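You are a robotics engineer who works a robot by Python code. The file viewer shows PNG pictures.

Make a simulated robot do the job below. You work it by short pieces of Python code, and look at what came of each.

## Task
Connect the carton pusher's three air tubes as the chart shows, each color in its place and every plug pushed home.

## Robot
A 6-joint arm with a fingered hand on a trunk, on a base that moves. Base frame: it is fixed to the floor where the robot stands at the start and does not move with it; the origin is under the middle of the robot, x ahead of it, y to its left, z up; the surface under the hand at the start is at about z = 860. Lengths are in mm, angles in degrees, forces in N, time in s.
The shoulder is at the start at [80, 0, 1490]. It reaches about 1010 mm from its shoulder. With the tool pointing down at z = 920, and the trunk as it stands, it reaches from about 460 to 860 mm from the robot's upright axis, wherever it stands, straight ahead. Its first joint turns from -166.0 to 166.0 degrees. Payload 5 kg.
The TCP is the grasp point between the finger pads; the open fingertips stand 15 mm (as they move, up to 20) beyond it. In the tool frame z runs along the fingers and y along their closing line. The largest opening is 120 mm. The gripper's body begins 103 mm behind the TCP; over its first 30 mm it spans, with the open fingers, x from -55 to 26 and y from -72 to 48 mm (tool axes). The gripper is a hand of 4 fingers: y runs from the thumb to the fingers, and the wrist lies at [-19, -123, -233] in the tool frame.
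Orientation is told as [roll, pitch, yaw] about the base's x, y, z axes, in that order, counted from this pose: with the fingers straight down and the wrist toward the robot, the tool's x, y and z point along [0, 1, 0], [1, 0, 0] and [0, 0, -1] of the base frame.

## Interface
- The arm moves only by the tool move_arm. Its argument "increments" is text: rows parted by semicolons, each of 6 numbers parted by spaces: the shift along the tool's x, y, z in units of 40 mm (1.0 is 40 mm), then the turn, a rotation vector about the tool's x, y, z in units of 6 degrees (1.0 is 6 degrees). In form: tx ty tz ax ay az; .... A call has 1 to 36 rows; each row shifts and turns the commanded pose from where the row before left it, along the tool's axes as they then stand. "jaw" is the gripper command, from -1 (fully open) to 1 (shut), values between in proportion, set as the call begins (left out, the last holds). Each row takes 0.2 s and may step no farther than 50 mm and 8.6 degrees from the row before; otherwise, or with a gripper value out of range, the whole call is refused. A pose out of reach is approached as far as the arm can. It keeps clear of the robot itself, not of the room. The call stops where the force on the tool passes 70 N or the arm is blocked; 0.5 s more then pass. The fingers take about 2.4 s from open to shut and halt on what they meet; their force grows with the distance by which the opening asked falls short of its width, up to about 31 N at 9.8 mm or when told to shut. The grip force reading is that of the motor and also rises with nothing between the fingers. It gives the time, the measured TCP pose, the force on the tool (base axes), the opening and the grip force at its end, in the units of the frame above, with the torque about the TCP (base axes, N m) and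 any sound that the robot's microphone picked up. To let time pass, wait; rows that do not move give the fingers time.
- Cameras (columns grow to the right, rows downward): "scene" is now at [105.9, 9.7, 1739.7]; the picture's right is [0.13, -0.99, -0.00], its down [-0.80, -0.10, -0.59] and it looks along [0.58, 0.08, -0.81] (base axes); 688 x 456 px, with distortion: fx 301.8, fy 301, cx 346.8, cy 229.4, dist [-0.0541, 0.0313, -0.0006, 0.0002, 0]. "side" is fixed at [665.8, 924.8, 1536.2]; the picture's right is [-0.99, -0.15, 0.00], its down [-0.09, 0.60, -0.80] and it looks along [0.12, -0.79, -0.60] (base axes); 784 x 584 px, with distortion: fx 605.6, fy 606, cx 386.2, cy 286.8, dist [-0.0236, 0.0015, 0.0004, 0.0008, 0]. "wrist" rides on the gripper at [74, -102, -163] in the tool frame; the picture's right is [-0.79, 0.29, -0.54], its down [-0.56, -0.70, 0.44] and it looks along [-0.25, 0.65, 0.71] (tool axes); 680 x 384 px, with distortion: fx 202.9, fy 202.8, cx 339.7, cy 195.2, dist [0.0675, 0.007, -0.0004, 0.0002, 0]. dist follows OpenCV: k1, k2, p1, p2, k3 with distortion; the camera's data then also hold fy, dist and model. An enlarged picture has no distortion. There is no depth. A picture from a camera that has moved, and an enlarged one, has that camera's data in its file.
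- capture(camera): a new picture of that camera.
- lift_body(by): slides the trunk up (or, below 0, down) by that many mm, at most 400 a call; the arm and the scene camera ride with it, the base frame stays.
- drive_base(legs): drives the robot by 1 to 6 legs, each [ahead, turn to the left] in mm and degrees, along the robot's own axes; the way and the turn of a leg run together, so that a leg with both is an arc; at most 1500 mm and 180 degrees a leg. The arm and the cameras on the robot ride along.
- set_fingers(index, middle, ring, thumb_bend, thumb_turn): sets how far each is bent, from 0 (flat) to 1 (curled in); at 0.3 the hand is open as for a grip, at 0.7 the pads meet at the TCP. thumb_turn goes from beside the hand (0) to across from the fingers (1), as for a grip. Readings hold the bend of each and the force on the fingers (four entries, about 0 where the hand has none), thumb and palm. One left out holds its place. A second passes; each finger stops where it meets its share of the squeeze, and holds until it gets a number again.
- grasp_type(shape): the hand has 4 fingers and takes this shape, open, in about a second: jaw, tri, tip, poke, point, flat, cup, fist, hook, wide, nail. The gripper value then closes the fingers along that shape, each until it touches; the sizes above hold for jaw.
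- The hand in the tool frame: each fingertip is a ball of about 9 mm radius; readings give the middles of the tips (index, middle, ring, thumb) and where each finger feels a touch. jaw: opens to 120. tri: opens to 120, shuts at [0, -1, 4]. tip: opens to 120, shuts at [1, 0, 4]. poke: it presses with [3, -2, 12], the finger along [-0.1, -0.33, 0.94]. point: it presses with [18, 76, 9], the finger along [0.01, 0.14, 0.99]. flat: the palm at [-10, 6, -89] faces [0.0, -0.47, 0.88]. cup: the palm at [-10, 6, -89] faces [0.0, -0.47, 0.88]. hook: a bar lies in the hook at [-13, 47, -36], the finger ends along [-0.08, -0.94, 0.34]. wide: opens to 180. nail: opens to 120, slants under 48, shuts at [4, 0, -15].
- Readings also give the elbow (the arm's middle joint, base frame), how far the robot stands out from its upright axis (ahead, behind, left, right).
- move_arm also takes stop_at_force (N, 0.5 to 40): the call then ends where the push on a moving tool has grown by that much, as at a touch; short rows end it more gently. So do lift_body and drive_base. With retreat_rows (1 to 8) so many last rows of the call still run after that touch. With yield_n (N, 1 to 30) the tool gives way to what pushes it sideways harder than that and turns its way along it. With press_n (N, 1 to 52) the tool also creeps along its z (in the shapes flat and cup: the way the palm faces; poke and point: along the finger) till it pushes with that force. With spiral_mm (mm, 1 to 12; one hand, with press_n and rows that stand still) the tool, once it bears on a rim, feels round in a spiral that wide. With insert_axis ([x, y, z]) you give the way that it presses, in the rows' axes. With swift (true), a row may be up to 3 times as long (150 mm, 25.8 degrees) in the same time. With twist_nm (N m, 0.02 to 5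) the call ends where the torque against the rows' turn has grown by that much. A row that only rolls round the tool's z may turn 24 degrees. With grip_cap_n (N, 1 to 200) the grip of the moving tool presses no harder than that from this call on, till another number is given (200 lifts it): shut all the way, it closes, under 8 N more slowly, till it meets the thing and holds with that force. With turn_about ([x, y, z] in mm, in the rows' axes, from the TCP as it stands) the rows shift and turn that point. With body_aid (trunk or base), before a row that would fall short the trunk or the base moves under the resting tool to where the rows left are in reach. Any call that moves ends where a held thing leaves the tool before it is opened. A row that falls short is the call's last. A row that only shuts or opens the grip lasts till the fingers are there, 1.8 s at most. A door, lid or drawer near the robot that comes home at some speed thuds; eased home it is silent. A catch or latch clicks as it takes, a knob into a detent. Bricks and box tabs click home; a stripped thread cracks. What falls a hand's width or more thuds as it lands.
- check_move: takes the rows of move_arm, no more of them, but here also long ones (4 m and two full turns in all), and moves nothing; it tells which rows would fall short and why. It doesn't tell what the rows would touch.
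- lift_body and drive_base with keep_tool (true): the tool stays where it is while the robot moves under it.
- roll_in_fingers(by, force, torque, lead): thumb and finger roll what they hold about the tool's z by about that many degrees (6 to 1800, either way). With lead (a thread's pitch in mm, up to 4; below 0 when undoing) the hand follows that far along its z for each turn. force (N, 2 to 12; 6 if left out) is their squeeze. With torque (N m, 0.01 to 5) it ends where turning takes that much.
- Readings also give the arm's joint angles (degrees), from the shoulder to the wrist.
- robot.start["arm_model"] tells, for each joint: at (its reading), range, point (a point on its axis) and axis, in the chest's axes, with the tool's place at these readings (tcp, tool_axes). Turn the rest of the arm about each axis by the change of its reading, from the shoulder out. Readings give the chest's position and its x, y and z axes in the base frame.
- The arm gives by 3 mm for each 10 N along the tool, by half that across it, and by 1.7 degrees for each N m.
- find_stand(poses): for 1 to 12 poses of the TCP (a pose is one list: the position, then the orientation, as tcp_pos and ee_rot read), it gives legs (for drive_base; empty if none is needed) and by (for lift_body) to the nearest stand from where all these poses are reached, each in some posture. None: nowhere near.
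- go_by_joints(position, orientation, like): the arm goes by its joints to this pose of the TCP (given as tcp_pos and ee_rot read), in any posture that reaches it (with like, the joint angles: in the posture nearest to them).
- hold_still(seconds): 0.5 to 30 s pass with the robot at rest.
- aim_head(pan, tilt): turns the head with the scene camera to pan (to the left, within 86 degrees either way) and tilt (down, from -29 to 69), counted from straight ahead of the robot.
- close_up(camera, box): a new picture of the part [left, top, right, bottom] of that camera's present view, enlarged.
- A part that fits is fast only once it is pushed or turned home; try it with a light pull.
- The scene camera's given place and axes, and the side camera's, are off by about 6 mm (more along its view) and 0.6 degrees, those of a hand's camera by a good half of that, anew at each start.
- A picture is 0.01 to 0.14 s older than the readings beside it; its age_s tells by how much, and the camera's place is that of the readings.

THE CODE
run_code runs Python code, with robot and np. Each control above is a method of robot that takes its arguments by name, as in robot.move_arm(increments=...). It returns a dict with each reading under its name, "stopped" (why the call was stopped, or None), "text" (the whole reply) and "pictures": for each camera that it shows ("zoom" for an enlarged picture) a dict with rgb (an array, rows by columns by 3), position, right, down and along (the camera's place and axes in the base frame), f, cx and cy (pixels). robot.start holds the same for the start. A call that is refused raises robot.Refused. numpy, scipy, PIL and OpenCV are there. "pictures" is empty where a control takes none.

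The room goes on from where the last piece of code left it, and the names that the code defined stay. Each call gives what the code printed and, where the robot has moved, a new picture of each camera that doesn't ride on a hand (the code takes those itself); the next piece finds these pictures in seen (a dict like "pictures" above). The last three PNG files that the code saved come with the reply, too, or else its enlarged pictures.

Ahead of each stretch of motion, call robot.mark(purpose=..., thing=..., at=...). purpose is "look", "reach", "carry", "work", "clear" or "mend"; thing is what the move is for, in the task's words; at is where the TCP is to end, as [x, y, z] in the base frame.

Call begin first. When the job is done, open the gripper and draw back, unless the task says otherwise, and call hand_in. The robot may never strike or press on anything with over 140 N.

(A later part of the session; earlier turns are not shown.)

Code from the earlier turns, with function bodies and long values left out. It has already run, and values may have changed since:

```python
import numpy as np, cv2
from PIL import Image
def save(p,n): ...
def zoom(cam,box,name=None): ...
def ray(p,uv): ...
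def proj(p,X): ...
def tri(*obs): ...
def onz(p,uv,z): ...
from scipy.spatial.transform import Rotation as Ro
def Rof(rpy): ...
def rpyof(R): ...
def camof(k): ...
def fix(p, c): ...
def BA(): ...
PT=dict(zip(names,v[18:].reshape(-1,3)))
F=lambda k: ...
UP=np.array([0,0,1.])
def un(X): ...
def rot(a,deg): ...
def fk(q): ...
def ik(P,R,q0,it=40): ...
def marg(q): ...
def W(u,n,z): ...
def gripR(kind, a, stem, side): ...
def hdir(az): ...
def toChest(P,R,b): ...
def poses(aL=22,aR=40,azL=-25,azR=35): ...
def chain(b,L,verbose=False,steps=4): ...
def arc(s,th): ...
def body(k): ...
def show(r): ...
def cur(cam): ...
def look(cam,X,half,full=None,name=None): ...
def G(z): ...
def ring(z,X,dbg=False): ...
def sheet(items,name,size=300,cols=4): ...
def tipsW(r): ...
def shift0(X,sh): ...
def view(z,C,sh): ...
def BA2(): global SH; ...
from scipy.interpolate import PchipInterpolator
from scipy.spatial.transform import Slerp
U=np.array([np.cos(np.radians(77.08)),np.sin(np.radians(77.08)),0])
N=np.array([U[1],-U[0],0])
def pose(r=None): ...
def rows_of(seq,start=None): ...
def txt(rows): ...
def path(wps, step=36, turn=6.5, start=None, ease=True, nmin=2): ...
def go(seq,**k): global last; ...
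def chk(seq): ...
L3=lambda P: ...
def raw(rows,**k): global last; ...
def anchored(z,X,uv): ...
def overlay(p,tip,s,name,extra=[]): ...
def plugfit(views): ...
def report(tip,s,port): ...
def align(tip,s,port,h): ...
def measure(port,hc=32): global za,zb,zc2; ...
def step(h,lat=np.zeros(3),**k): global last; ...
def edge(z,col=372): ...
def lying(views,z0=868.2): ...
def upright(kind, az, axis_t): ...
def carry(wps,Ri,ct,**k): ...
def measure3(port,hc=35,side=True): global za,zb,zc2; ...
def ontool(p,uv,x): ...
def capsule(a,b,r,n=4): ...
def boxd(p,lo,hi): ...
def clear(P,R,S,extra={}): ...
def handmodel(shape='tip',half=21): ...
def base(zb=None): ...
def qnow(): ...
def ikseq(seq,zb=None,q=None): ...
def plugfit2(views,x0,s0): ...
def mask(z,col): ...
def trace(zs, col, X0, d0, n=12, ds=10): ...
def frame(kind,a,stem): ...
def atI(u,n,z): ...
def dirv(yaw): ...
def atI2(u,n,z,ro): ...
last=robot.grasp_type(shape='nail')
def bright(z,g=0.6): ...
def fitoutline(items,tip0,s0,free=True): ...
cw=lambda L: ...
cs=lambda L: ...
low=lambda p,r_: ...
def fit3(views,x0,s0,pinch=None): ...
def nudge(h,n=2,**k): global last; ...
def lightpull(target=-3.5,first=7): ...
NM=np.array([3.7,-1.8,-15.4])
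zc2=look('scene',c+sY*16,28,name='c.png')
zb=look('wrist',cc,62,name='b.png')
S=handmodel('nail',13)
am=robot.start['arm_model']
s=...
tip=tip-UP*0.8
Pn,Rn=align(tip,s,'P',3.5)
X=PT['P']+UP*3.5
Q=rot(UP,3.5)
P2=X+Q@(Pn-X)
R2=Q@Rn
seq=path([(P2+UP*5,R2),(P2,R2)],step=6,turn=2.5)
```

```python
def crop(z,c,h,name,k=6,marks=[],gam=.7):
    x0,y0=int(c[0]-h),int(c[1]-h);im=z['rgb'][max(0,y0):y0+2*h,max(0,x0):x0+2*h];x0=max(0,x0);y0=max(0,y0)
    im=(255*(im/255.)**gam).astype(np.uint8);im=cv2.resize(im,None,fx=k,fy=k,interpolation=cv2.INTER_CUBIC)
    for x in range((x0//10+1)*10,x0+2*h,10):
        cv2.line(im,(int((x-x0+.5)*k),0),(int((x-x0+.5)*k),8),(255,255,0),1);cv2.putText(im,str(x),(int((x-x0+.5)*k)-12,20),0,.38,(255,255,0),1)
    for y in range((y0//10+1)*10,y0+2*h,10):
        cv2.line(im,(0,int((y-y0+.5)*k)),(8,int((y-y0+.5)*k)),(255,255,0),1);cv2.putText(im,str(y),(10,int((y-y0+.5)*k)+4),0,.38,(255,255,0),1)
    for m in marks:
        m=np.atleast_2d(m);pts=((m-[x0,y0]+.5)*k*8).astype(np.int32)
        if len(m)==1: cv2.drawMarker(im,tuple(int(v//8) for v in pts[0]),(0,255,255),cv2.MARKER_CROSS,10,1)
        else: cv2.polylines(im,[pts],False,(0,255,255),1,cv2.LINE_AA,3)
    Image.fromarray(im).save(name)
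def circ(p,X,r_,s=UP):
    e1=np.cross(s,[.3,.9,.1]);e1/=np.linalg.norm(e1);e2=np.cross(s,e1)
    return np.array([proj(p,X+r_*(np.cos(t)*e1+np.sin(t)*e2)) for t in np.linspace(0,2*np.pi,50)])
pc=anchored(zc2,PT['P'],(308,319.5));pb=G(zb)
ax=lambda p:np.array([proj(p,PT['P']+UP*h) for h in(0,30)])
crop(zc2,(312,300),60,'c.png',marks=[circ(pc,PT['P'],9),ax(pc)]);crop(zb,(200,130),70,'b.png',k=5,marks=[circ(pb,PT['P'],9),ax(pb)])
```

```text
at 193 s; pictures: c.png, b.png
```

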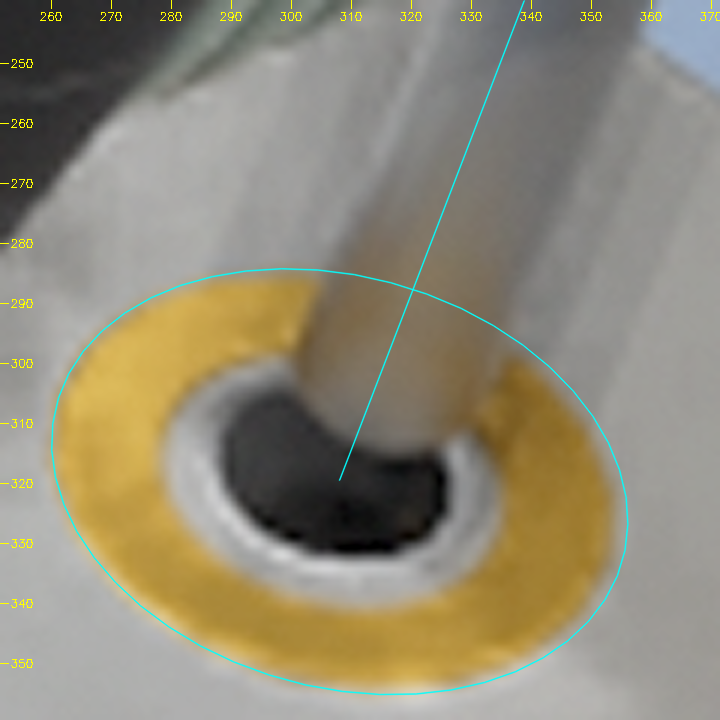

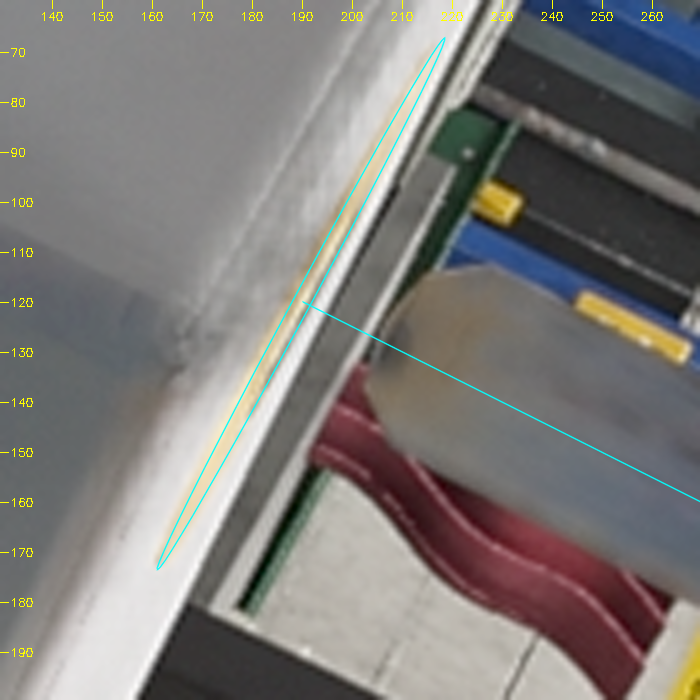

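```python
robot.mark(purpose='work',thing='yellow plug into valve port P',at=L3(pose()[0]-UP*32))
def down(hs,off=np.zeros(3),**k):
    # straight down from the commanded pose; off is a sideways trim made in the first row
    P,R=pose();rows=[];h0=0
    for i,h in enumerate(hs):
        rows.append(np.r_[R.T@(-UP*(h-h0)+(off if i==0 else 0))/40,0,0,0]);h0=h
    return raw(rows,**k)
z0=pose()[0][2]
down([1,2.2,3.4,4.6,6,8,10,12,14,16,18,20],off=U*0.35+N*0.1,stop_at_force=3.5)
print('went',z0-pose()[0][2])
measure3('P',20,False)
```

```text
stopped stopped in row 12: the force on the tool changed by as much as was asked; the commanded pose now lies on the row's line, as far along as the tool got | time 196.1 | tcp_pos [960.0, 215.3, 954.3] | ee_rot [-79.9, -0.6, -4.4] | contact_force [0.1, 0.1, 2.2] | wrist_torque [0.03, -0.01, -0.02] | finger_gap 8.0 | grip_force 15.1 | bend [0.75, 1.0, 1.0, 0.48, 1.0] | finger forces [12.6, 0.0, 0.0, 0.0, 12.7, 0.1] | fingertips [[5.4, 10.8, -15.5], [-11.3, -2.2, -70.1], [-33.0, -4.6, -77.6], [3.0, -15.8, -17.2]] | joint angles [-4.4, 48.7, 0.0, 34.2, -82.3, -88.5, 13.5] | 
['touch: [[4.4, 4.4, -12.9], -, -, [2.4, -8.7, -14.7]]', "joints allow a turn about the tool's z of: [10.0, -50.0]", "stopped in row 12: the force on the tool changed by as much as was asked; the commanded pose now lies on the row's line, as far along as the tool got"]
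went 13.100000000000023
port px side [406.6  388.33] scene [321.29 294.74] wrist [222.86 135.06]
at 196 s; pictures: scene, side, c.png, b.png
```

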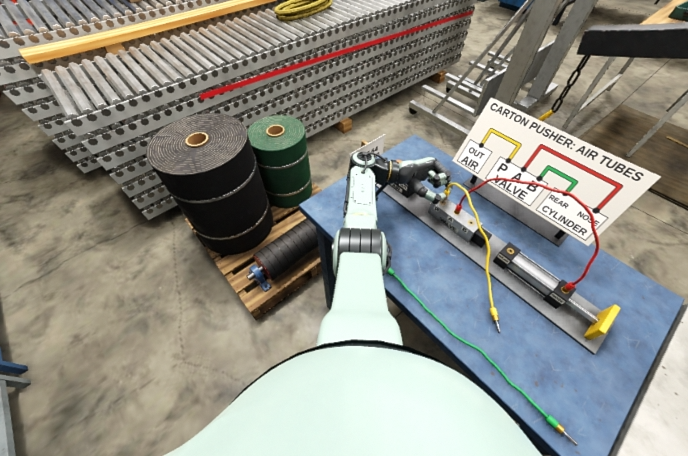

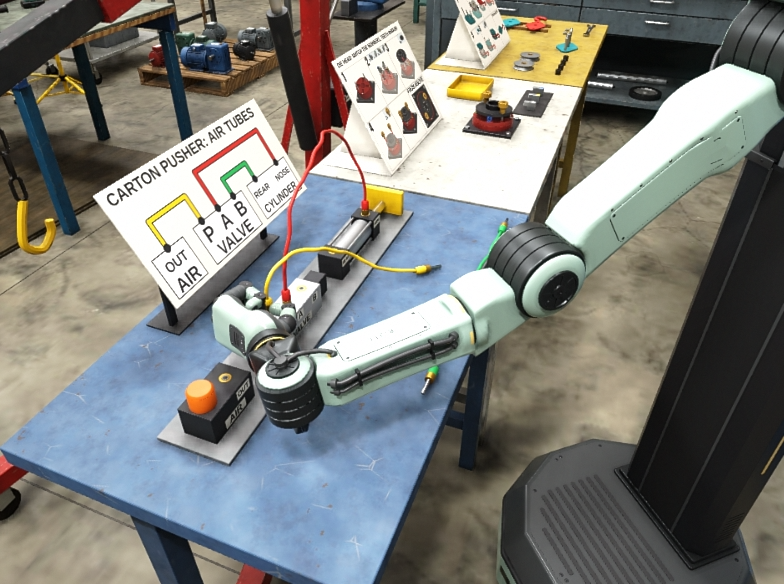

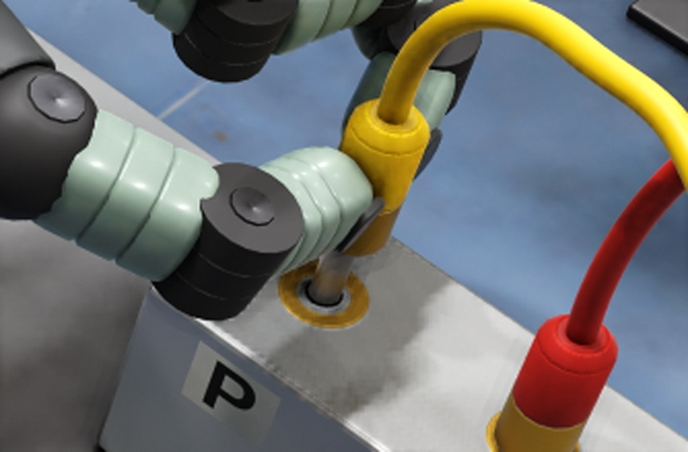

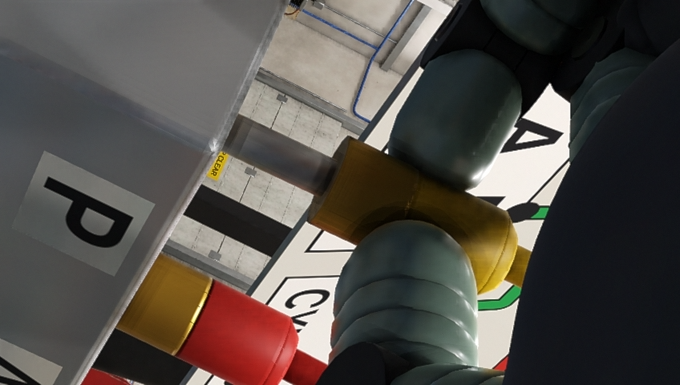

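```python
down([2,4,5.5,7],stop_at_force=12)
measure3('P',20,False)
pb=G(zb);print([ (h,proj(pb,PT['P']+UP*h).round()) for h in(0,10,14,15,16,18)])
```

```text
stopped None | time 197.4 | tcp_pos [958.6, 216.0, 949.6] | ee_rot [-80.1, -0.7, -4.4] | contact_force [0.2, -0.2, 6.1] | wrist_torque [0.01, -0.22, -0.01] | finger_gap 7.2 | grip_force 21.6 | bend [0.74, 1.0, 1.0, 0.48, 1.0] | finger forces [21.0, 0.1, 0.0, 0.0, 18.8, 0.0] | fingertips [[10.2, 11.7, -13.7], [-11.3, -2.2, -70.1], [-33.0, -4.6, -77.6], [3.5, -14.1, -17.3]] | joint angles [-4.5, 49.4, 0.0, 31.7, -82.8, -88.4, 15.3] | 
['touch: [[10.6, 4.8, -10.5], -, -, [3.7, -7.8, -14.2]]', "joints allow a turn about the tool's z of: [10.0, -50.0]"]
port px side [406.6  388.33] scene [319.28 304.2 ] wrist [228.6  137.41]
[(0, array([229., 137.])), (10, array([286., 166.])), (14, array([308., 177.])), (15, array([314., 180.])), (16, array([320., 183.])), (18, array([331., 189.]))]
at 197 s; pictures: scene, side, c.png, b.png
```

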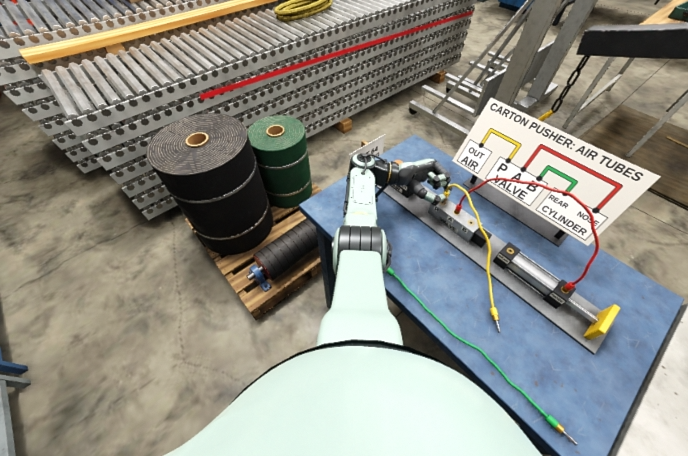

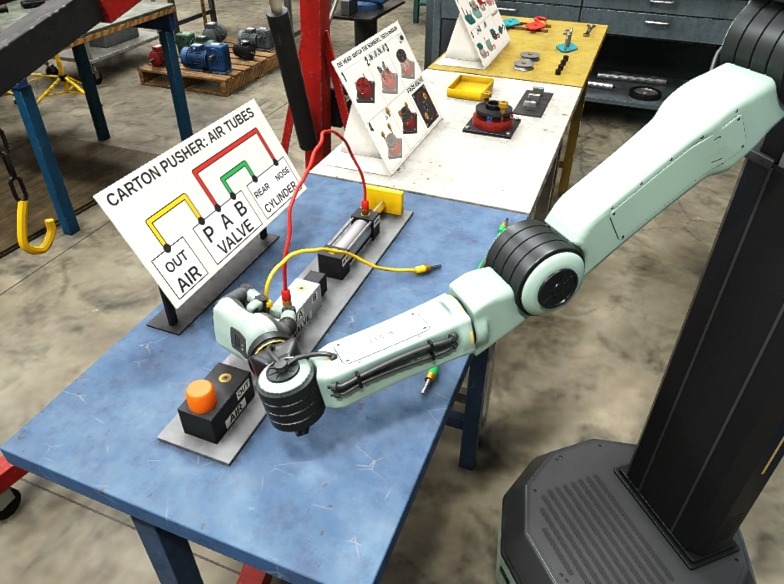

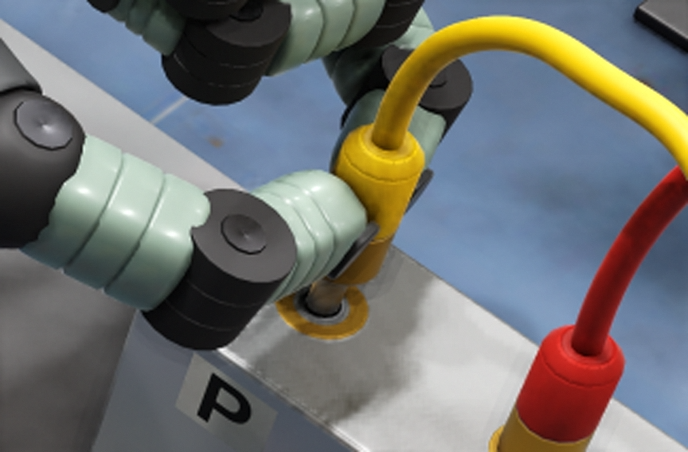

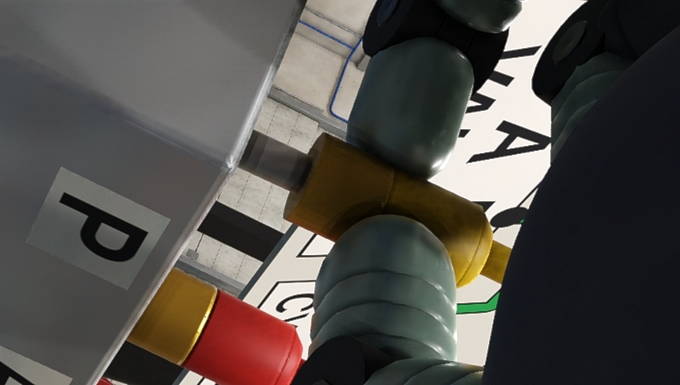

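```python
robot.mark(purpose='work',thing='yellow plug into valve port P',at=L3(PT['P']+UP*15))
raw([np.zeros(6)],jaw=0.6)
Rr=gripR('L',24,-UP,hdir(-82));Pr=PT['P']+UP*32-Rr@NM
go(path([(Pr,Rr)],step=10,turn=5))
measure3('P',25,False)
f=np.array(last['fingertips']);P,R=pose();print(un(P+R@f[0]),un(P+R@f[3]))
```

```text
stopped None | time 199.8 | tcp_pos [958.8, 216.0, 950.0] | ee_rot [-80.3, -1.1, -4.5] | contact_force [0.4, -0.5, -0.5] | wrist_torque [-0.03, -0.01, 0.0] | finger_gap 25.7 | grip_force 0.1 | bend [0.72, 0.94, 0.96, 0.48, 1.0] | finger forces [0.0, 0.0, 0.1, 0.0, 0.0, 0.0] | fingertips [[4.3, 21.7, -15.3], [-10.8, -3.8, -56.2], [-32.0, -9.1, -67.0], [3.0, -22.8, -17.3]] | joint angles [-4.5, 49.2, 0.0, 32.2, -83.1, -88.4, 15.3] | 
['mean force: [-0.53, 0.06, -1.23]', "joints allow a turn about the tool's z of: [10.0, -50.0]"]
err [ 0.98 -2.47 -3.28] [0.37 0.87 0.32]
stopped None | time 201.2 | tcp_pos [958.5, 209.4, 944.6] | ee_rot [-65.7, 0.9, -4.6] | contact_force [0.2, 0.4, 0.3] | wrist_torque [0.0, -0.03, -0.02] | finger_gap 25.6 | grip_force 0.0 | bend [0.72, 0.93, 0.95, 0.48, 1.0] | finger forces [0.0, 0.0, 0.1, 0.1, 0.0, 0.0] | fingertips [[4.3, 21.7, -15.3], [-10.5, -5.2, -55.9], [-32.9, -8.3, -66.4], [3.9, -22.0, -16.1]] | joint angles [-2.4, 43.4, 0.0, 52.6, -69.9, -88.1, 7.4] | 
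["joints allow a turn about the tool's z of: [30.0, -70.0]"]
port px side [406.59 412.4 ] scene [305.81 319.73] wrist [187.52 139.34]
[ 51.34  24.81 946.64] [ 45.57 -18.49 948.02]
at 201 s; pictures: scene, side, c.png, b.png
```

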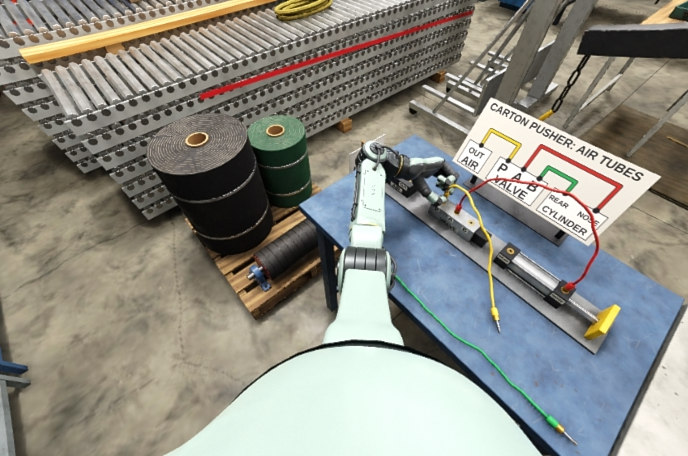

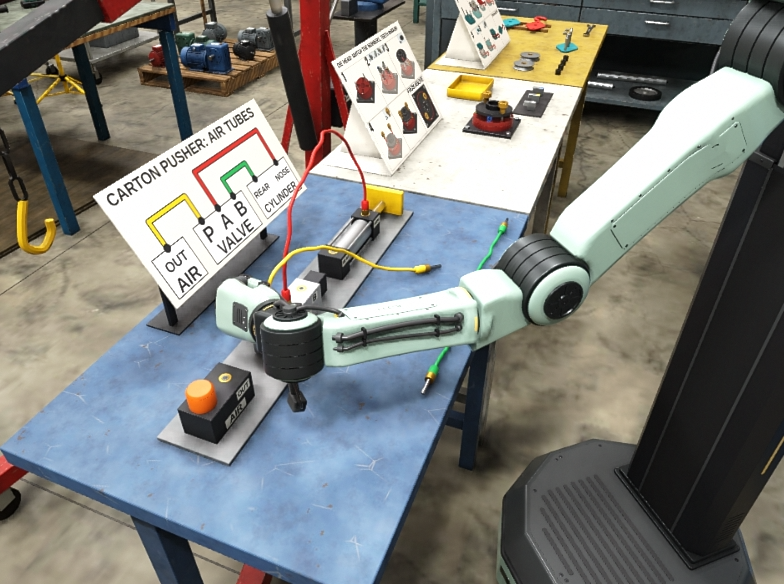

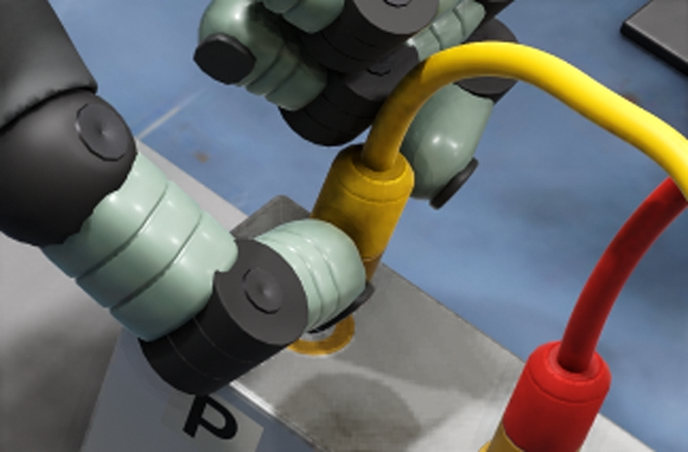

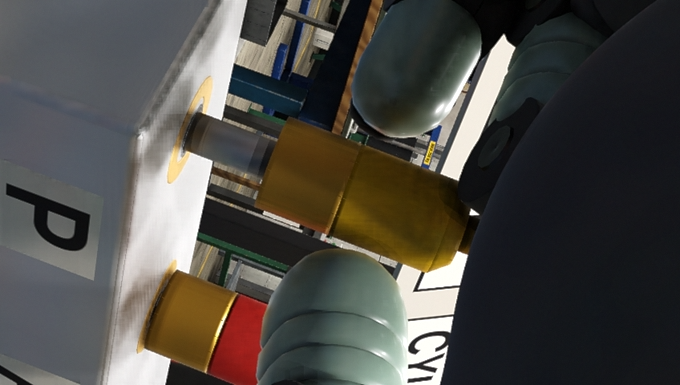

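```python
P,R=pose()
raw(rows_of([(P+(Pr-P)*.85,Rr)]))
raw([np.zeros(6)],jaw=1,grip_cap_n=27)
P,R=pose();dn=R.T@-UP;z0=P[2]
if last['grip_force']>18:
    raw([np.zeros(6)]*12,press_n=19,insert_axis=[float(x) for x in dn])
    print('went',z0-pose()[0][2])
measure3('P',20,False)
```

```text
stopped None | time 202.0 | tcp_pos [957.3, 210.8, 947.0] | ee_rot [-66.1, 0.0, -5.2] | contact_force [-0.2, 0.6, 1.0] | wrist_torque [-0.01, 0.01, 0.0] | finger_gap 25.5 | grip_force 0.0 | bend [0.72, 0.93, 0.95, 0.48, 1.0] | finger forces [0.0, 0.0, 0.0, 0.0, 0.0, 0.1] | fingertips [[4.3, 21.7, -15.3], [-12.4, -3.7, -55.3], [-32.9, -8.3, -66.4], [2.4, -21.9, -17.5]] | joint angles [-2.8, 43.6, 0.0, 52.0, -70.9, -88.5, 8.6] | 
["joints allow a turn about the tool's z of: [30.0, -70.0]"]
stopped None | time 203.5 | tcp_pos [957.0, 211.0, 947.4] | ee_rot [-66.1, 0.0, -5.2] | contact_force [0.2, 0.5, -0.4] | wrist_torque [-0.03, -0.02, -0.01] | finger_gap 8.6 | grip_force 26.7 | bend [0.74, 0.96, 0.98, 0.48, 1.0] | finger forces [23.4, 0.0, 0.0, 0.0, 23.0, 0.0] | fingertips [[5.1, 11.5, -14.9], [-11.7, -4.3, -61.8], [-33.2, -7.8, -71.7], [3.5, -15.1, -16.7]] | joint angles [-2.8, 43.7, 0.0, 51.9, -71.0, -88.5, 8.7] | 
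['mean force: [0.38, -0.06, 0.03]', 'touch: [[5.6, 6.3, -14.1], -, -, [3.3, -7.8, -17.0]]', "joints allow a turn about the tool's z of: [30.0, -70.0]"]
stopped None | time 206.5 | tcp_pos [958.4, 212.7, 931.2] | ee_rot [-65.6, -0.8, -5.1] | contact_force [0.1, -1.3, 15.0] | wrist_torque [0.21, -0.12, 0.02] | finger_gap 8.3 | grip_force 26.7 | bend [0.74, 1.0, 1.0, 0.48, 1.0] | finger forces [23.4, 0.0, 0.0, 0.0, 24.0, 0.0] | fingertips [[5.1, 11.5, -14.9], [-11.2, -2.8, -70.8], [-33.1, -5.0, -77.9], [1.9, -15.6, -17.8]] | joint angles [-2.8, 44.1, 0.0, 48.3, -71.1, -87.2, 12.3] | 
['mean force: [-0.35, -0.22, 11.28]', 'touch: [[5.0, 7.3, -13.5], -, -, [1.7, -8.0, -16.9]]', "joints allow a turn about the tool's z of: [20.0, -70.0]", 'heard: snap']
went 16.199999999999932
port px side [406.6  388.33] scene [319.23 304.2 ] wrist [220.66 152.82]
at 207 s; pictures: scene, side, c.png, b.png
```

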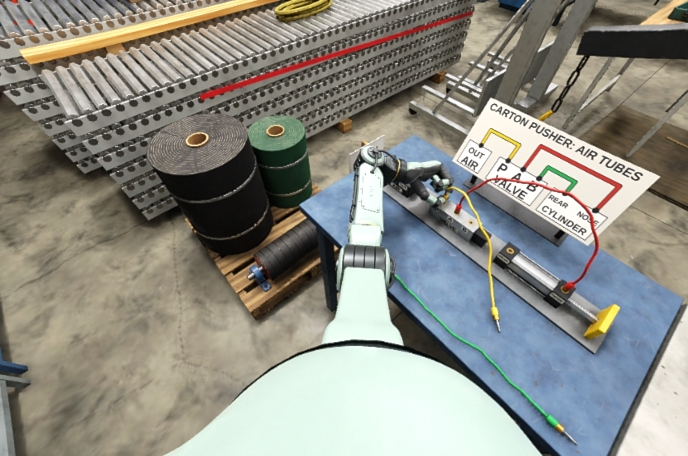

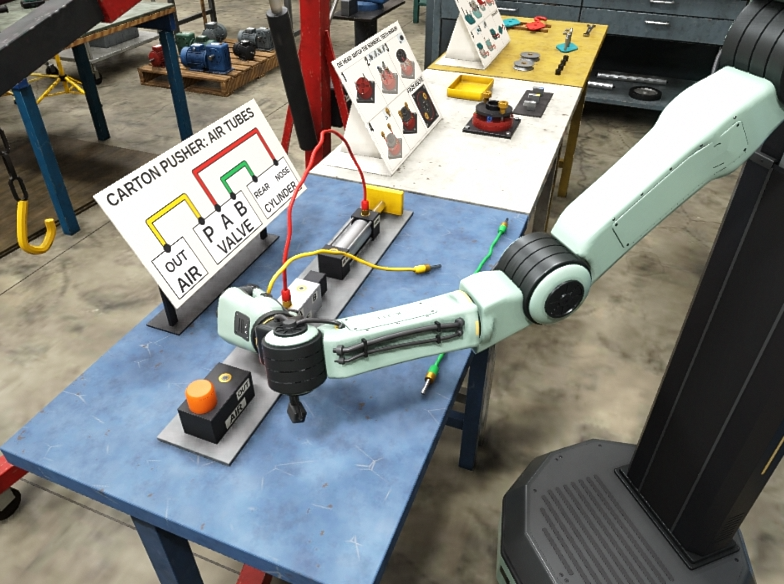

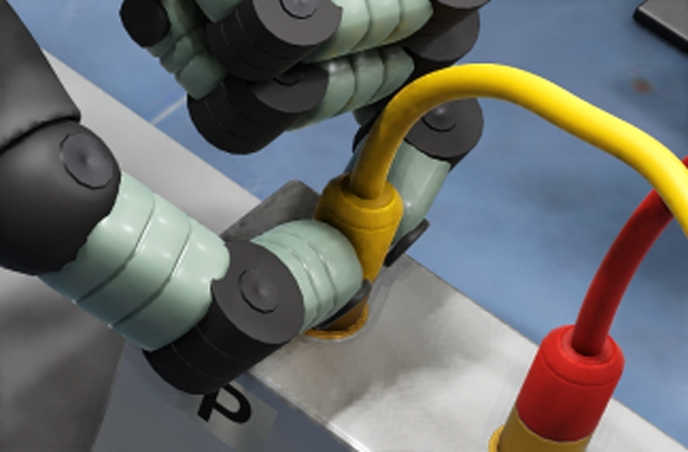

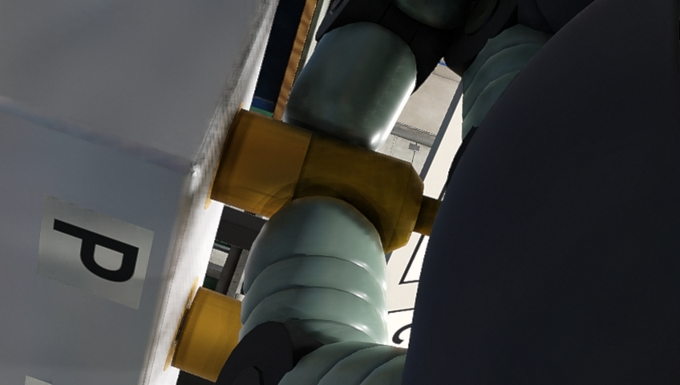

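```python
robot.mark(purpose='work',thing='yellow plug in valve port P, light pull',at=L3(pose()[0]+UP*4))
f=lightpull(first=8)
zb=look('wrist',PT['P']+UP*20,57,name='b.png')
Xr=W(-250,-165,868)
zr=look('scene',Xr,28,name='c.png');zs=look('side',Xr,40,name='a.png')
```

```text
dz 8 tcp z 932.2 [0.4, 0.3, 3.3] [] [24.4, 0.0, 0.1, 0.0, 23.6, 0.0]
dz 2.856 tcp z 932.7 [0.6, 0.9, 0.0] [] [24.4, 0.1, 0.0, 0.0, 23.0, 0.0]
dz 1.47 tcp z 933.5 [-0.5, 1.3, -0.5] [] [23.5, 0.0, 0.1, 0.0, 24.3, 0.0]
dz 1.26 tcp z 933.7 [-1.7, 0.1, -3.1] [] [23.3, 0.1, 0.0, 0.1, 24.7, 0.0]
at 209 s; pictures: scene, side, b.png, c.png, a.png
```

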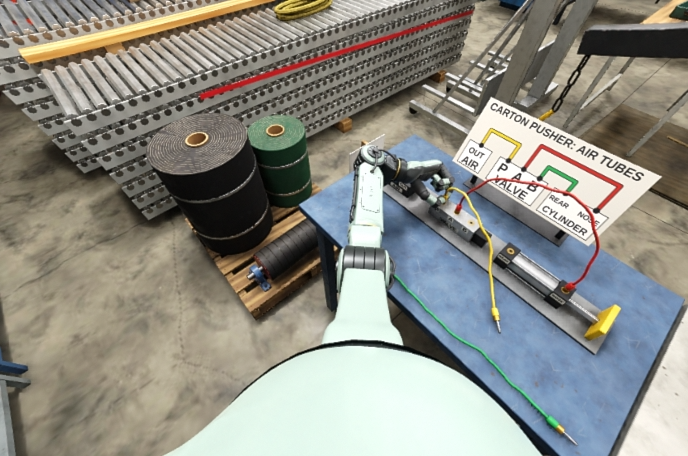

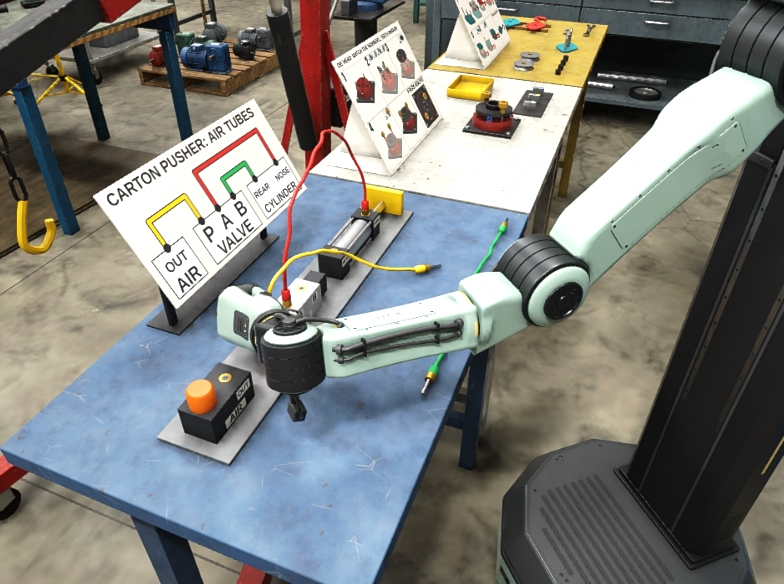

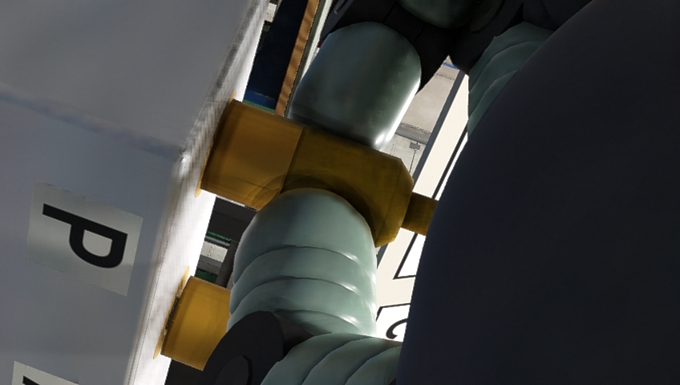

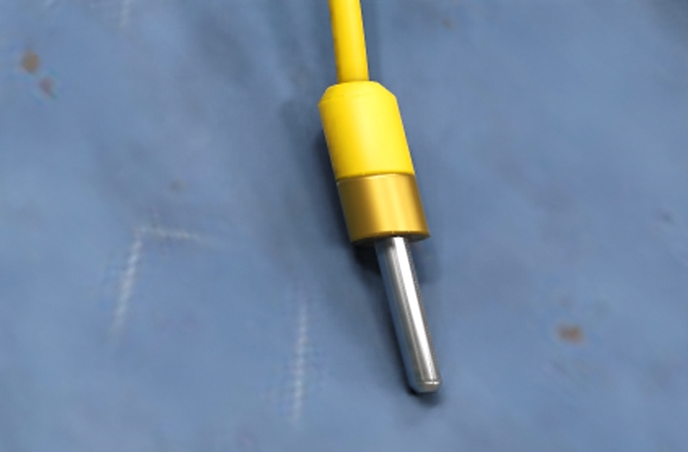

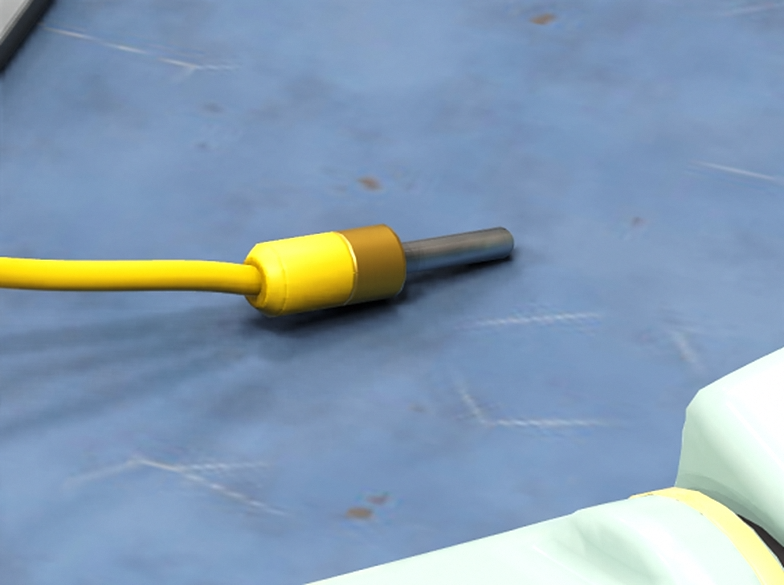

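```python
views=[(G(zr),{0:(428,390),29.8:(391,236),59.3:(353,86)}),(G(zs),{0:(510,241),59.3:(256,279)})]
t3,s3=plugfit2(views,Xr,dirv(-130));print(un(t3),s3@U,s3@N,s3[2])
tl,sl_=lying(views);print(un(tl),np.degrees(np.arctan2(sl_@N,sl_@U)))
overlay(G(zr),t3,s3,'c.png');overlay(G(zs),t3,s3,'a.png')
```

```text
res [-0.3 -0.2 -0.3 -0.1  0.2  0.7 -0.5 -0.3  0.2 -0.1]
[-280.53 -179.82  864.77] -0.7528025911707691 -0.6385967290163745 -0.1596323163277504
res [-0.7 -1.1 -0.2  0.3  0.9  2.4  0.8 -2.3 -2.   3.4]
[-279.46 -181.34  868.2 ] -134.74969183647784
at 209 s; pictures: c.png, a.png
```

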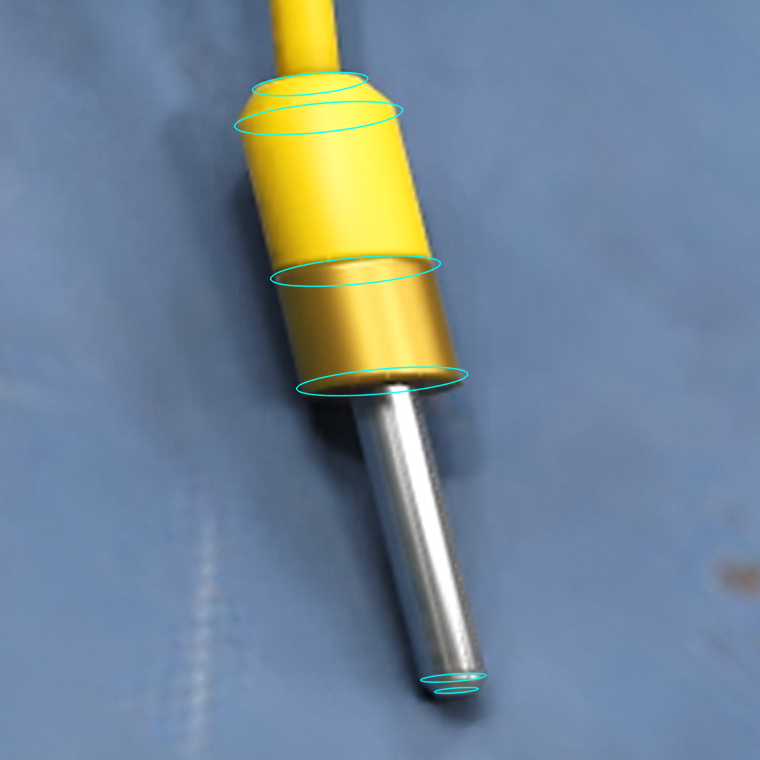

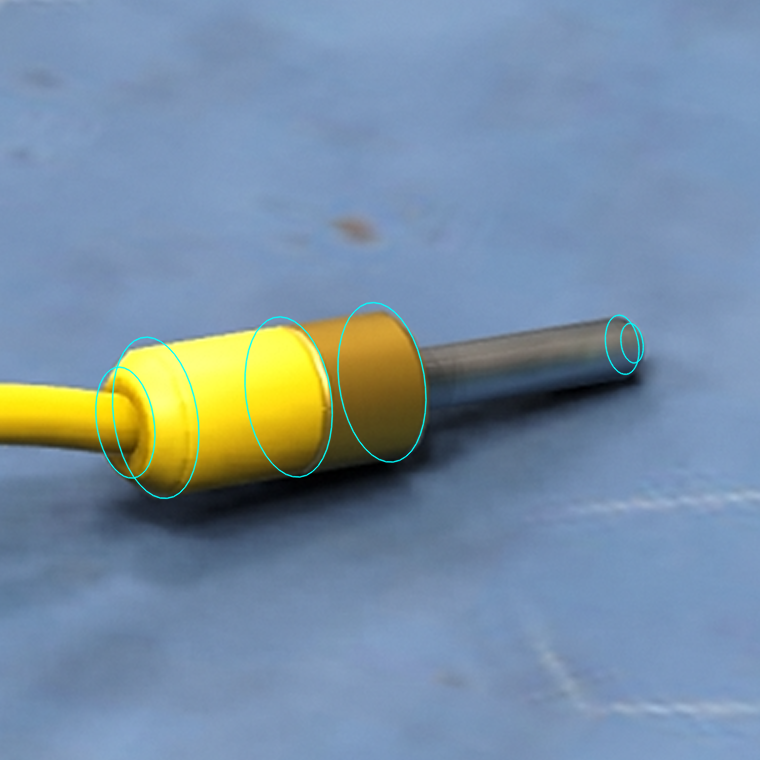

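```python
def trace(pa,A_,pb,B_):
    B_=np.array(B_,float);t=np.linspace(0,len(B_)-1,200);Bd=np.c_[np.interp(t,range(len(B_)),B_[:,0]),np.interp(t,range(len(B_)),B_[:,1])]
    out=[];j0=0
    for uv in A_:
        d1=ray(pa,uv);d1=d1[1] if isinstance(d1,tuple) else d1;best=None
        for j in range(j0,200):
            d2=ray(pb,Bd[j]);d2=d2[1] if isinstance(d2,tuple) else d2
            M=np.c_[d1,-d2];k=np.linalg.lstsq(M,pb['position']-pa['position'],rcond=None)[0]
            X1=pa['position']+k[0]*d1;X2=pb['position']+k[1]*d2;e=np.linalg.norm(X1-X2)
            if best is None or e<best[0]: best=(e,(X1+X2)/2,j)
        out.append(best[1]);j0=best[2];print(un(best[1]).round(),round(best[0],1))
    return np.array(out)
sd=fix(cur('side'),'side');sc=fix(cur('scene'),'scene')
TY=trace(sd,[(277,270),(300,252),(325,249),(350,254),(375,266),(400,269)],sc,[(448,189),(457,186),(470,198),(480,222),(489,245),(489,268),(491,290),(494,308)])
TY=np.r_[[PT['P']+UP*30,PT['P']+UP*55],TY,[t3-59*s3]]
def dense(T,n=80):
    s=np.r_[0,np.cumsum(np.linalg.norm(np.diff(T,axis=0),axis=1))];return PchipInterpolator(s,T)(np.linspace(0,s[-1],n))
TY=dense(TY)
def tubeclear(p,r_,T,S_=None):
    S_=S if S_ is None else S_
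    w=p+S_[:,:3]@r_.T;d=np.linalg.norm(w[:,None]-T[None],axis=2)-S_[:,3:4]-3;return round(float(d.min()),1)
S=handmodel('nail',22)
c=t3-46*s3
for a in(36,40,44,48):
    Rg=frame('R',a,s3);Pg=c-Rg@NM;w=Pg+S[:,:3]@Rg.T;lows=w[:,2]-S[:,3];o=np.argsort(lows)[:5]
    print(a,[(np.round(un(w[i])[:2]).tolist(),float(round(lows[i],1))) for i in o],clear(Pg,Rg,S),tubeclear(Pg,Rg,TY[:-3]),ikseq([(Pg,Rg)],q=[40,0,125,0,-90,0]))
S2=handmodel('nail',13)
for a in(36,42,48):
  for az in(45,55,65,75):
    Ri=gripR('R',a,-UP,hdir(az));Pi=PT['OUT']+UP*17-Ri@NM
    print(a,az,{k:v for k,v in clear(Pi,Ri,S2,{'Pplug':((42,-8,918),(58,8,1000)),'A':((-8,-8,918),(8,8,1100))}).items() if v<45},low(Pi,Ri) ,ikseq([(Pi+UP*50,Ri),(Pi,Ri)],q=[20,30,80,0,-60,0]))
```

```text
[  3.   9. 990.] 0.0
[ -22.  -21. 1015.] 0.1
[-67. -42. 999.] 0.1
[-129.  -57.  955.] 0.0
[-169.  -87.  911.] 0.1
[-209. -121.  887.] 0.4
36 [([-262.0, -133.0], 862.9), ([-232.0, -165.0], 863.6), ([-216.0, -184.0], 864.9), ([-270.0, -116.0], 867.3), ([-270.0, -109.0], 874.8)] {'air': 245.2, 'valve': 115.3, 'cyl': 56.5, 'pusher': 143.8, 'knob': 299.3, 'chart': 201.1} 20.9 [(array([  25.,   13.,  107.,  -48., -109.,   27.]), np.float64(0.0))]
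40 [([-262.0, -133.0], 862.9), ([-232.0, -165.0], 863.6), ([-216.0, -184.0], 864.8), ([-270.0, -116.0], 867.0), ([-269.0, -109.0], 874.2)] {'air': 236.4, 'valve': 107.2, 'cyl': 54.0, 'pusher': 144.8, 'knob': 291.8, 'chart': 198.4} 20.8 [(array([  24.,   14.,  104.,  -51., -110.,   25.]), np.float64(0.0))]
44 [([-262.0, -133.0], 862.9), ([-232.0, -165.0], 863.5), ([-215.0, -184.0], 864.7), ([-269.0, -116.0], 866.7), ([-268.0, -108.0], 873.5)] {'air': 228.5, 'valve': 99.8, 'cyl': 50.7, 'pusher': 145.8, 'knob': 285.1, 'chart': 196.0} 20.7 [(array([  23.,   15.,  101.,  -53., -111.,   24.]), np.float64(0.0))]
48 [([-262.0, -133.0], 862.9), ([-232.0, -165.0], 863.5), ([-215.0, -183.0], 864.5), ([-269.0, -115.0], 866.4), ([-267.0, -107.0], 872.7)] {'air': 221.6, 'valve': 93.2, 'cyl': 47.6, 'pusher': 146.7, 'knob': 279.5, 'chart': 193.9} 20.0 [(array([  22.,   16.,   98.,  -56., -111.,   22.]), np.float64(0.1))]
36 45 {'air': 3.1, 'valve': 21.9, 'knob': 7.4, 'Pplug': 29.3} 907.4 [(array([ -1.,  26.,  89., -39., -66., 106.]), np.float64(0.0)), (array([ -1.,  24.,  84., -41., -60., 111.]), np.float64(0.0))]
36 55 {'air': 4.2, 'valve': 14.8, 'knob': 13.6, 'Pplug': 16.6} 907.4 [(array([  3.,  24.,  93., -27., -60.,  93.]), np.float64(0.1)), (array([  3.,  22.,  87., -29., -54.,  98.]), np.float64(0.0))]
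36 65 {'air': 6.1, 'valve': 13.0, 'knob': 17.6, 'Pplug': 7.2} 907.4 [(array([  7.,  23.,  94., -13., -56.,  79.]), np.float64(0.0)), (array([  7.,  21.,  88., -14., -49.,  81.]), np.float64(0.0))]
36 75 {'air': 6.1, 'valve': 12.9, 'knob': 19.6, 'Pplug': 2.8} 907.4 [(array([ 11.,  24.,  93.,   2., -55.,  64.]), np.float64(0.0)), (array([ 11.,  22.,  88.,   3., -48.,  63.]), np.float64(0.0))]
42 45 {'air': 6.5, 'valve': 28.0, 'knob': 7.1, 'Pplug': 30.8} 912.5 [(array([ -1.,  29.,  88., -37., -72., 101.]), np.float64(0.0)), (array([ -1.,  27.,  83., -39., -66., 106.]), np.float64(0.0))]
42 55 {'air': 7.3, 'valve': 24.4, 'knob': 13.4, 'Pplug': 17.7} 912.5 [(array([  2.,  27.,  92., -27., -67.,  89.]), np.float64(0.0)), (array([  2.,  25.,  87., -28., -60.,  93.]), np.float64(0.0))]
42 65 {'air': 7.3, 'valve': 23.1, 'knob': 17.5, 'Pplug': 8.6} 912.5 [(array([  6.,  26.,  93., -14., -63.,  76.]), np.float64(0.1)), (array([  6.,  24.,  88., -15., -56.,  79.]), np.float64(0.0))]
42 75 {'air': 7.3, 'valve': 23.0, 'knob': 19.5, 'Pplug': 5.0} 912.5 [(array([ 10.,  26.,  93.,  -1., -61.,  63.]), np.float64(0.0)), (array([ 10.,  24.,  88.,  -1., -54.,  63.]), np.float64(0.0))]
48 45 {'air': 7.0, 'valve': 31.7, 'knob': 6.9, 'Pplug': 31.1} 917.8 [(array([ -1.,  32.,  86., -36., -78.,  97.]), np.float64(0.2)), (array([ -1.,  30.,  81., -37., -72., 101.]), np.float64(0.0))]
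48 55 {'air': 7.3, 'valve': 29.7, 'knob': 13.1, 'Pplug': 19.5} 917.8 [(array([  2.,  30.,  90., -27., -73.,  85.]), np.float64(0.0)), (array([  2.,  27.,  85., -28., -67.,  89.]), np.float64(0.0))]
48 65 {'air': 7.3, 'valve': 29.4, 'knob': 17.4, 'Pplug': 10.9} 917.8 [(array([  5.,  29.,  92., -16., -69.,  74.]), np.float64(0.0)), (array([  5.,  26.,  87., -17., -62.,  76.]), np.float64(0.0))]
48 75 {'air': 7.3, 'valve': 30.9, 'knob': 19.4, 'Pplug': 8.3} 917.8 [(array([  9.,  29.,  92.,  -4., -67.,  61.]), np.float64(0.0)), (array([  9.,  26.,  87.,  -5., -60.,  62.]), np.float64(0.0))]
at 209 s; pictures: none, as the robot has not moved
```

```python
Rg=frame('R',42,s3);Pg=c-Rg@NM
def toR():
    return carry([(W(86,-5,946),0.0),(W(98,-70,965),.15),(W(0,-175,965),.55),(W(-170,-185,935),.9),(c+UP*40+U*8-N*4,1),(c+UP*22,1)],Rg,NM)
seq=toR();chk(seq)
for p,r_ in seq: print(un(p+r_@NM).round(),low(p,r_),{k:v for k,v in clear(p,r_,S).items() if v<50},tubeclear(p,r_,TY))
print(ikseq(seq)[::3],ikseq(seq)[-3:])
```

```text
17 would fall short: row 7, 8, 9, 10 (row 7: joint 5 at its end (1 is at the shoulder); short by 4.0 mm and 1.0 degrees; another posture of the arm reaches the last pose; with body_aid the robot looks for a place from which the rows are in reach)
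fingertips at the last pose, as now bent (base frame): [[753.0, -37.0, 895.0], [757.0, -15.0, 950.0], [744.0, -22.0, 969.0], [737.0, -15.0, 897.0]]
[ 63.  -1. 939.] 915.7 {'air': 29.3, 'valve': 11.2, 'knob': 41.1} 12.5
[ 86.  -5. 946.] 922.1 {'air': 33.3, 'valve': 18.9, 'knob': 26.7} 29.6
[ 98. -29. 957.] 938.6 {'air': 42.7, 'valve': 36.4, 'knob': 30.8} 38.2
[ 98. -68. 965.] 951.9 {'valve': 47.0} 47.5
[ 86. -98. 966.] 954.8 {} 54.4
[  63. -128.  966.] 954.8 {} 62.9
[  36. -153.  966.] 954.6 {} 79.0
[   8. -172.  965.] 954.3 {} 85.0
[ -19. -181.  964.] 953.0 {} 78.0
[ -52. -188.  959.] 949.0 {} 70.9
[ -88. -191.  953.] 943.0 {} 66.3
[-126. -191.  945.] 935.8 {} 58.8
[-161. -187.  937.] 928.1 {} 51.2
[-194. -176.  929.] 920.5 {} 38.5
[-226. -161.  920.] 910.6 {} 32.3
[-242. -153.  906.] 897.0 {} 27.0
[-246. -150.  894.] 884.9 {} 18.8
[(array([ -4.,  46.,  45., -71., -88.,  13.]), np.float64(0.0)), (array([  -9.,   46.,   53.,  -70., -100.,   15.]), np.float64(0.1)), (array([  -9.,   33.,   80.,  -70., -115.,   14.]), np.float64(0.0)), (array([  -3.,   24.,   98.,  -69., -122.,   14.]), np.float64(0.0)), (array([  10.,   17.,  109.,  -62., -121.,   17.]), np.float64(0.0)), (array([  23.,   16.,  106.,  -54., -114.,   20.]), np.float64(0.0))] [(array([  21.,   17.,  108.,  -56., -116.,   18.]), np.float64(0.0)), (array([  23.,   16.,  106.,  -54., -114.,   20.]), np.float64(0.0)), (array([  24.,   16.,  105.,  -53., -112.,   21.]), np.float64(0.0))]
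at 209 s; pictures: scene, side
```

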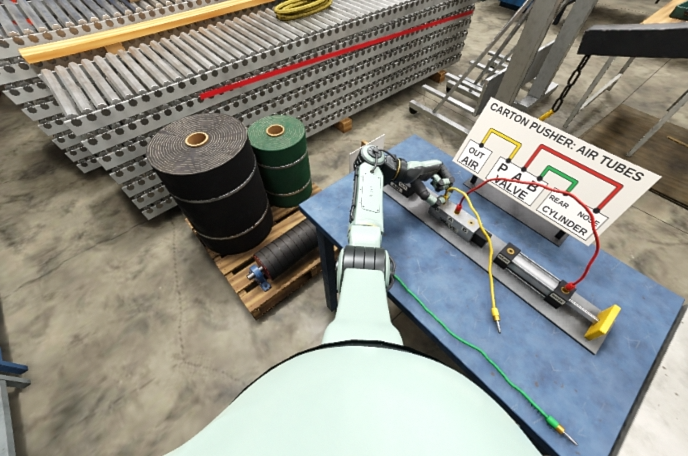

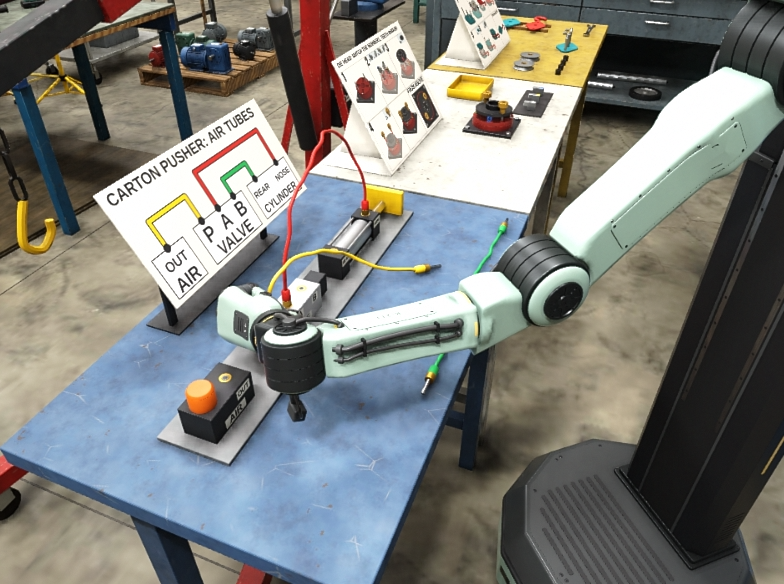

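```python
def via(wps,ct,**k): return path([(X-R_@ct,R_) for X,R_ in wps],**k)
def mix(R0,R1,f): return Slerp([0,1],Ro.from_matrix([R0,R1]))(f).as_matrix()
def toR():
    P,R=pose()
    Rm1=frame('R',48,dirv(-178));Rm2=frame('R',36,dirv(-158))
    return via([(W(86,-5,946),R),(W(96,-70,962),mix(R,Rm1,.3)),(W(0,-165,955),Rm1),(W(-165,-175,925),Rm2),(c+UP*34+U*12-N*6,mix(Rm2,Rg,.85)),(c+UP*20,Rg)],NM)
seq=toR();chk(seq)
for p,r_ in seq: print(un(p+r_@NM).round(),low(p,r_),{k:v for k,v in clear(p,r_,S).items() if v<50},tubeclear(p,r_,TY))
print([int(q[4]) for q,e in ikseq(seq)])
```

```text
17 every row is in reach
fingertips at the last pose, as now bent (base frame): [[753.0, -36.0, 893.0], [757.0, -15.0, 948.0], [744.0, -22.0, 966.0], [737.0, -15.0, 895.0]]
[ 63.  -1. 940.] 915.8 {'air': 29.4, 'valve': 11.3, 'knob': 41.2} 12.5
[ 85.  -5. 946.] 922.0 {'air': 33.2, 'valve': 18.7, 'knob': 26.8} 29.3
[ 97. -30. 956.] 939.4 {'air': 40.5, 'valve': 34.5, 'knob': 30.4} 37.7
[ 96. -69. 962.] 952.8 {'air': 49.0, 'valve': 44.1} 48.6
[ 83. -98. 962.] 952.8 {'valve': 48.5} 56.0
[  59. -126.  960.] 951.4 {} 66.1
[  30. -149.  958.] 949.0 {} 78.0
[   1. -165.  955.] 946.0 {} 91.0
[ -28. -173.  951.] 942.1 {} 80.1
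[ -62. -178.  945.] 936.5 {} 68.2
[ -99. -181.  939.] 929.8 {} 57.6
[-135. -180.  932.] 922.6 {} 42.6
[-166. -175.  925.] 915.5 {} 31.4
[-194. -167.  919.] 909.8 {} 22.8
[-221. -160.  912.] 902.8 {} 22.5
[-239. -155.  902.] 892.8 {} 21.3
[-246. -150.  892.] 882.9 {} 17.5
[-88, -89, -93, -98, -102, -106, -108, -110, -112, -113, -113, -113, -112, -113, -113, -113, -112]
at 209 s; pictures: scene, side
```

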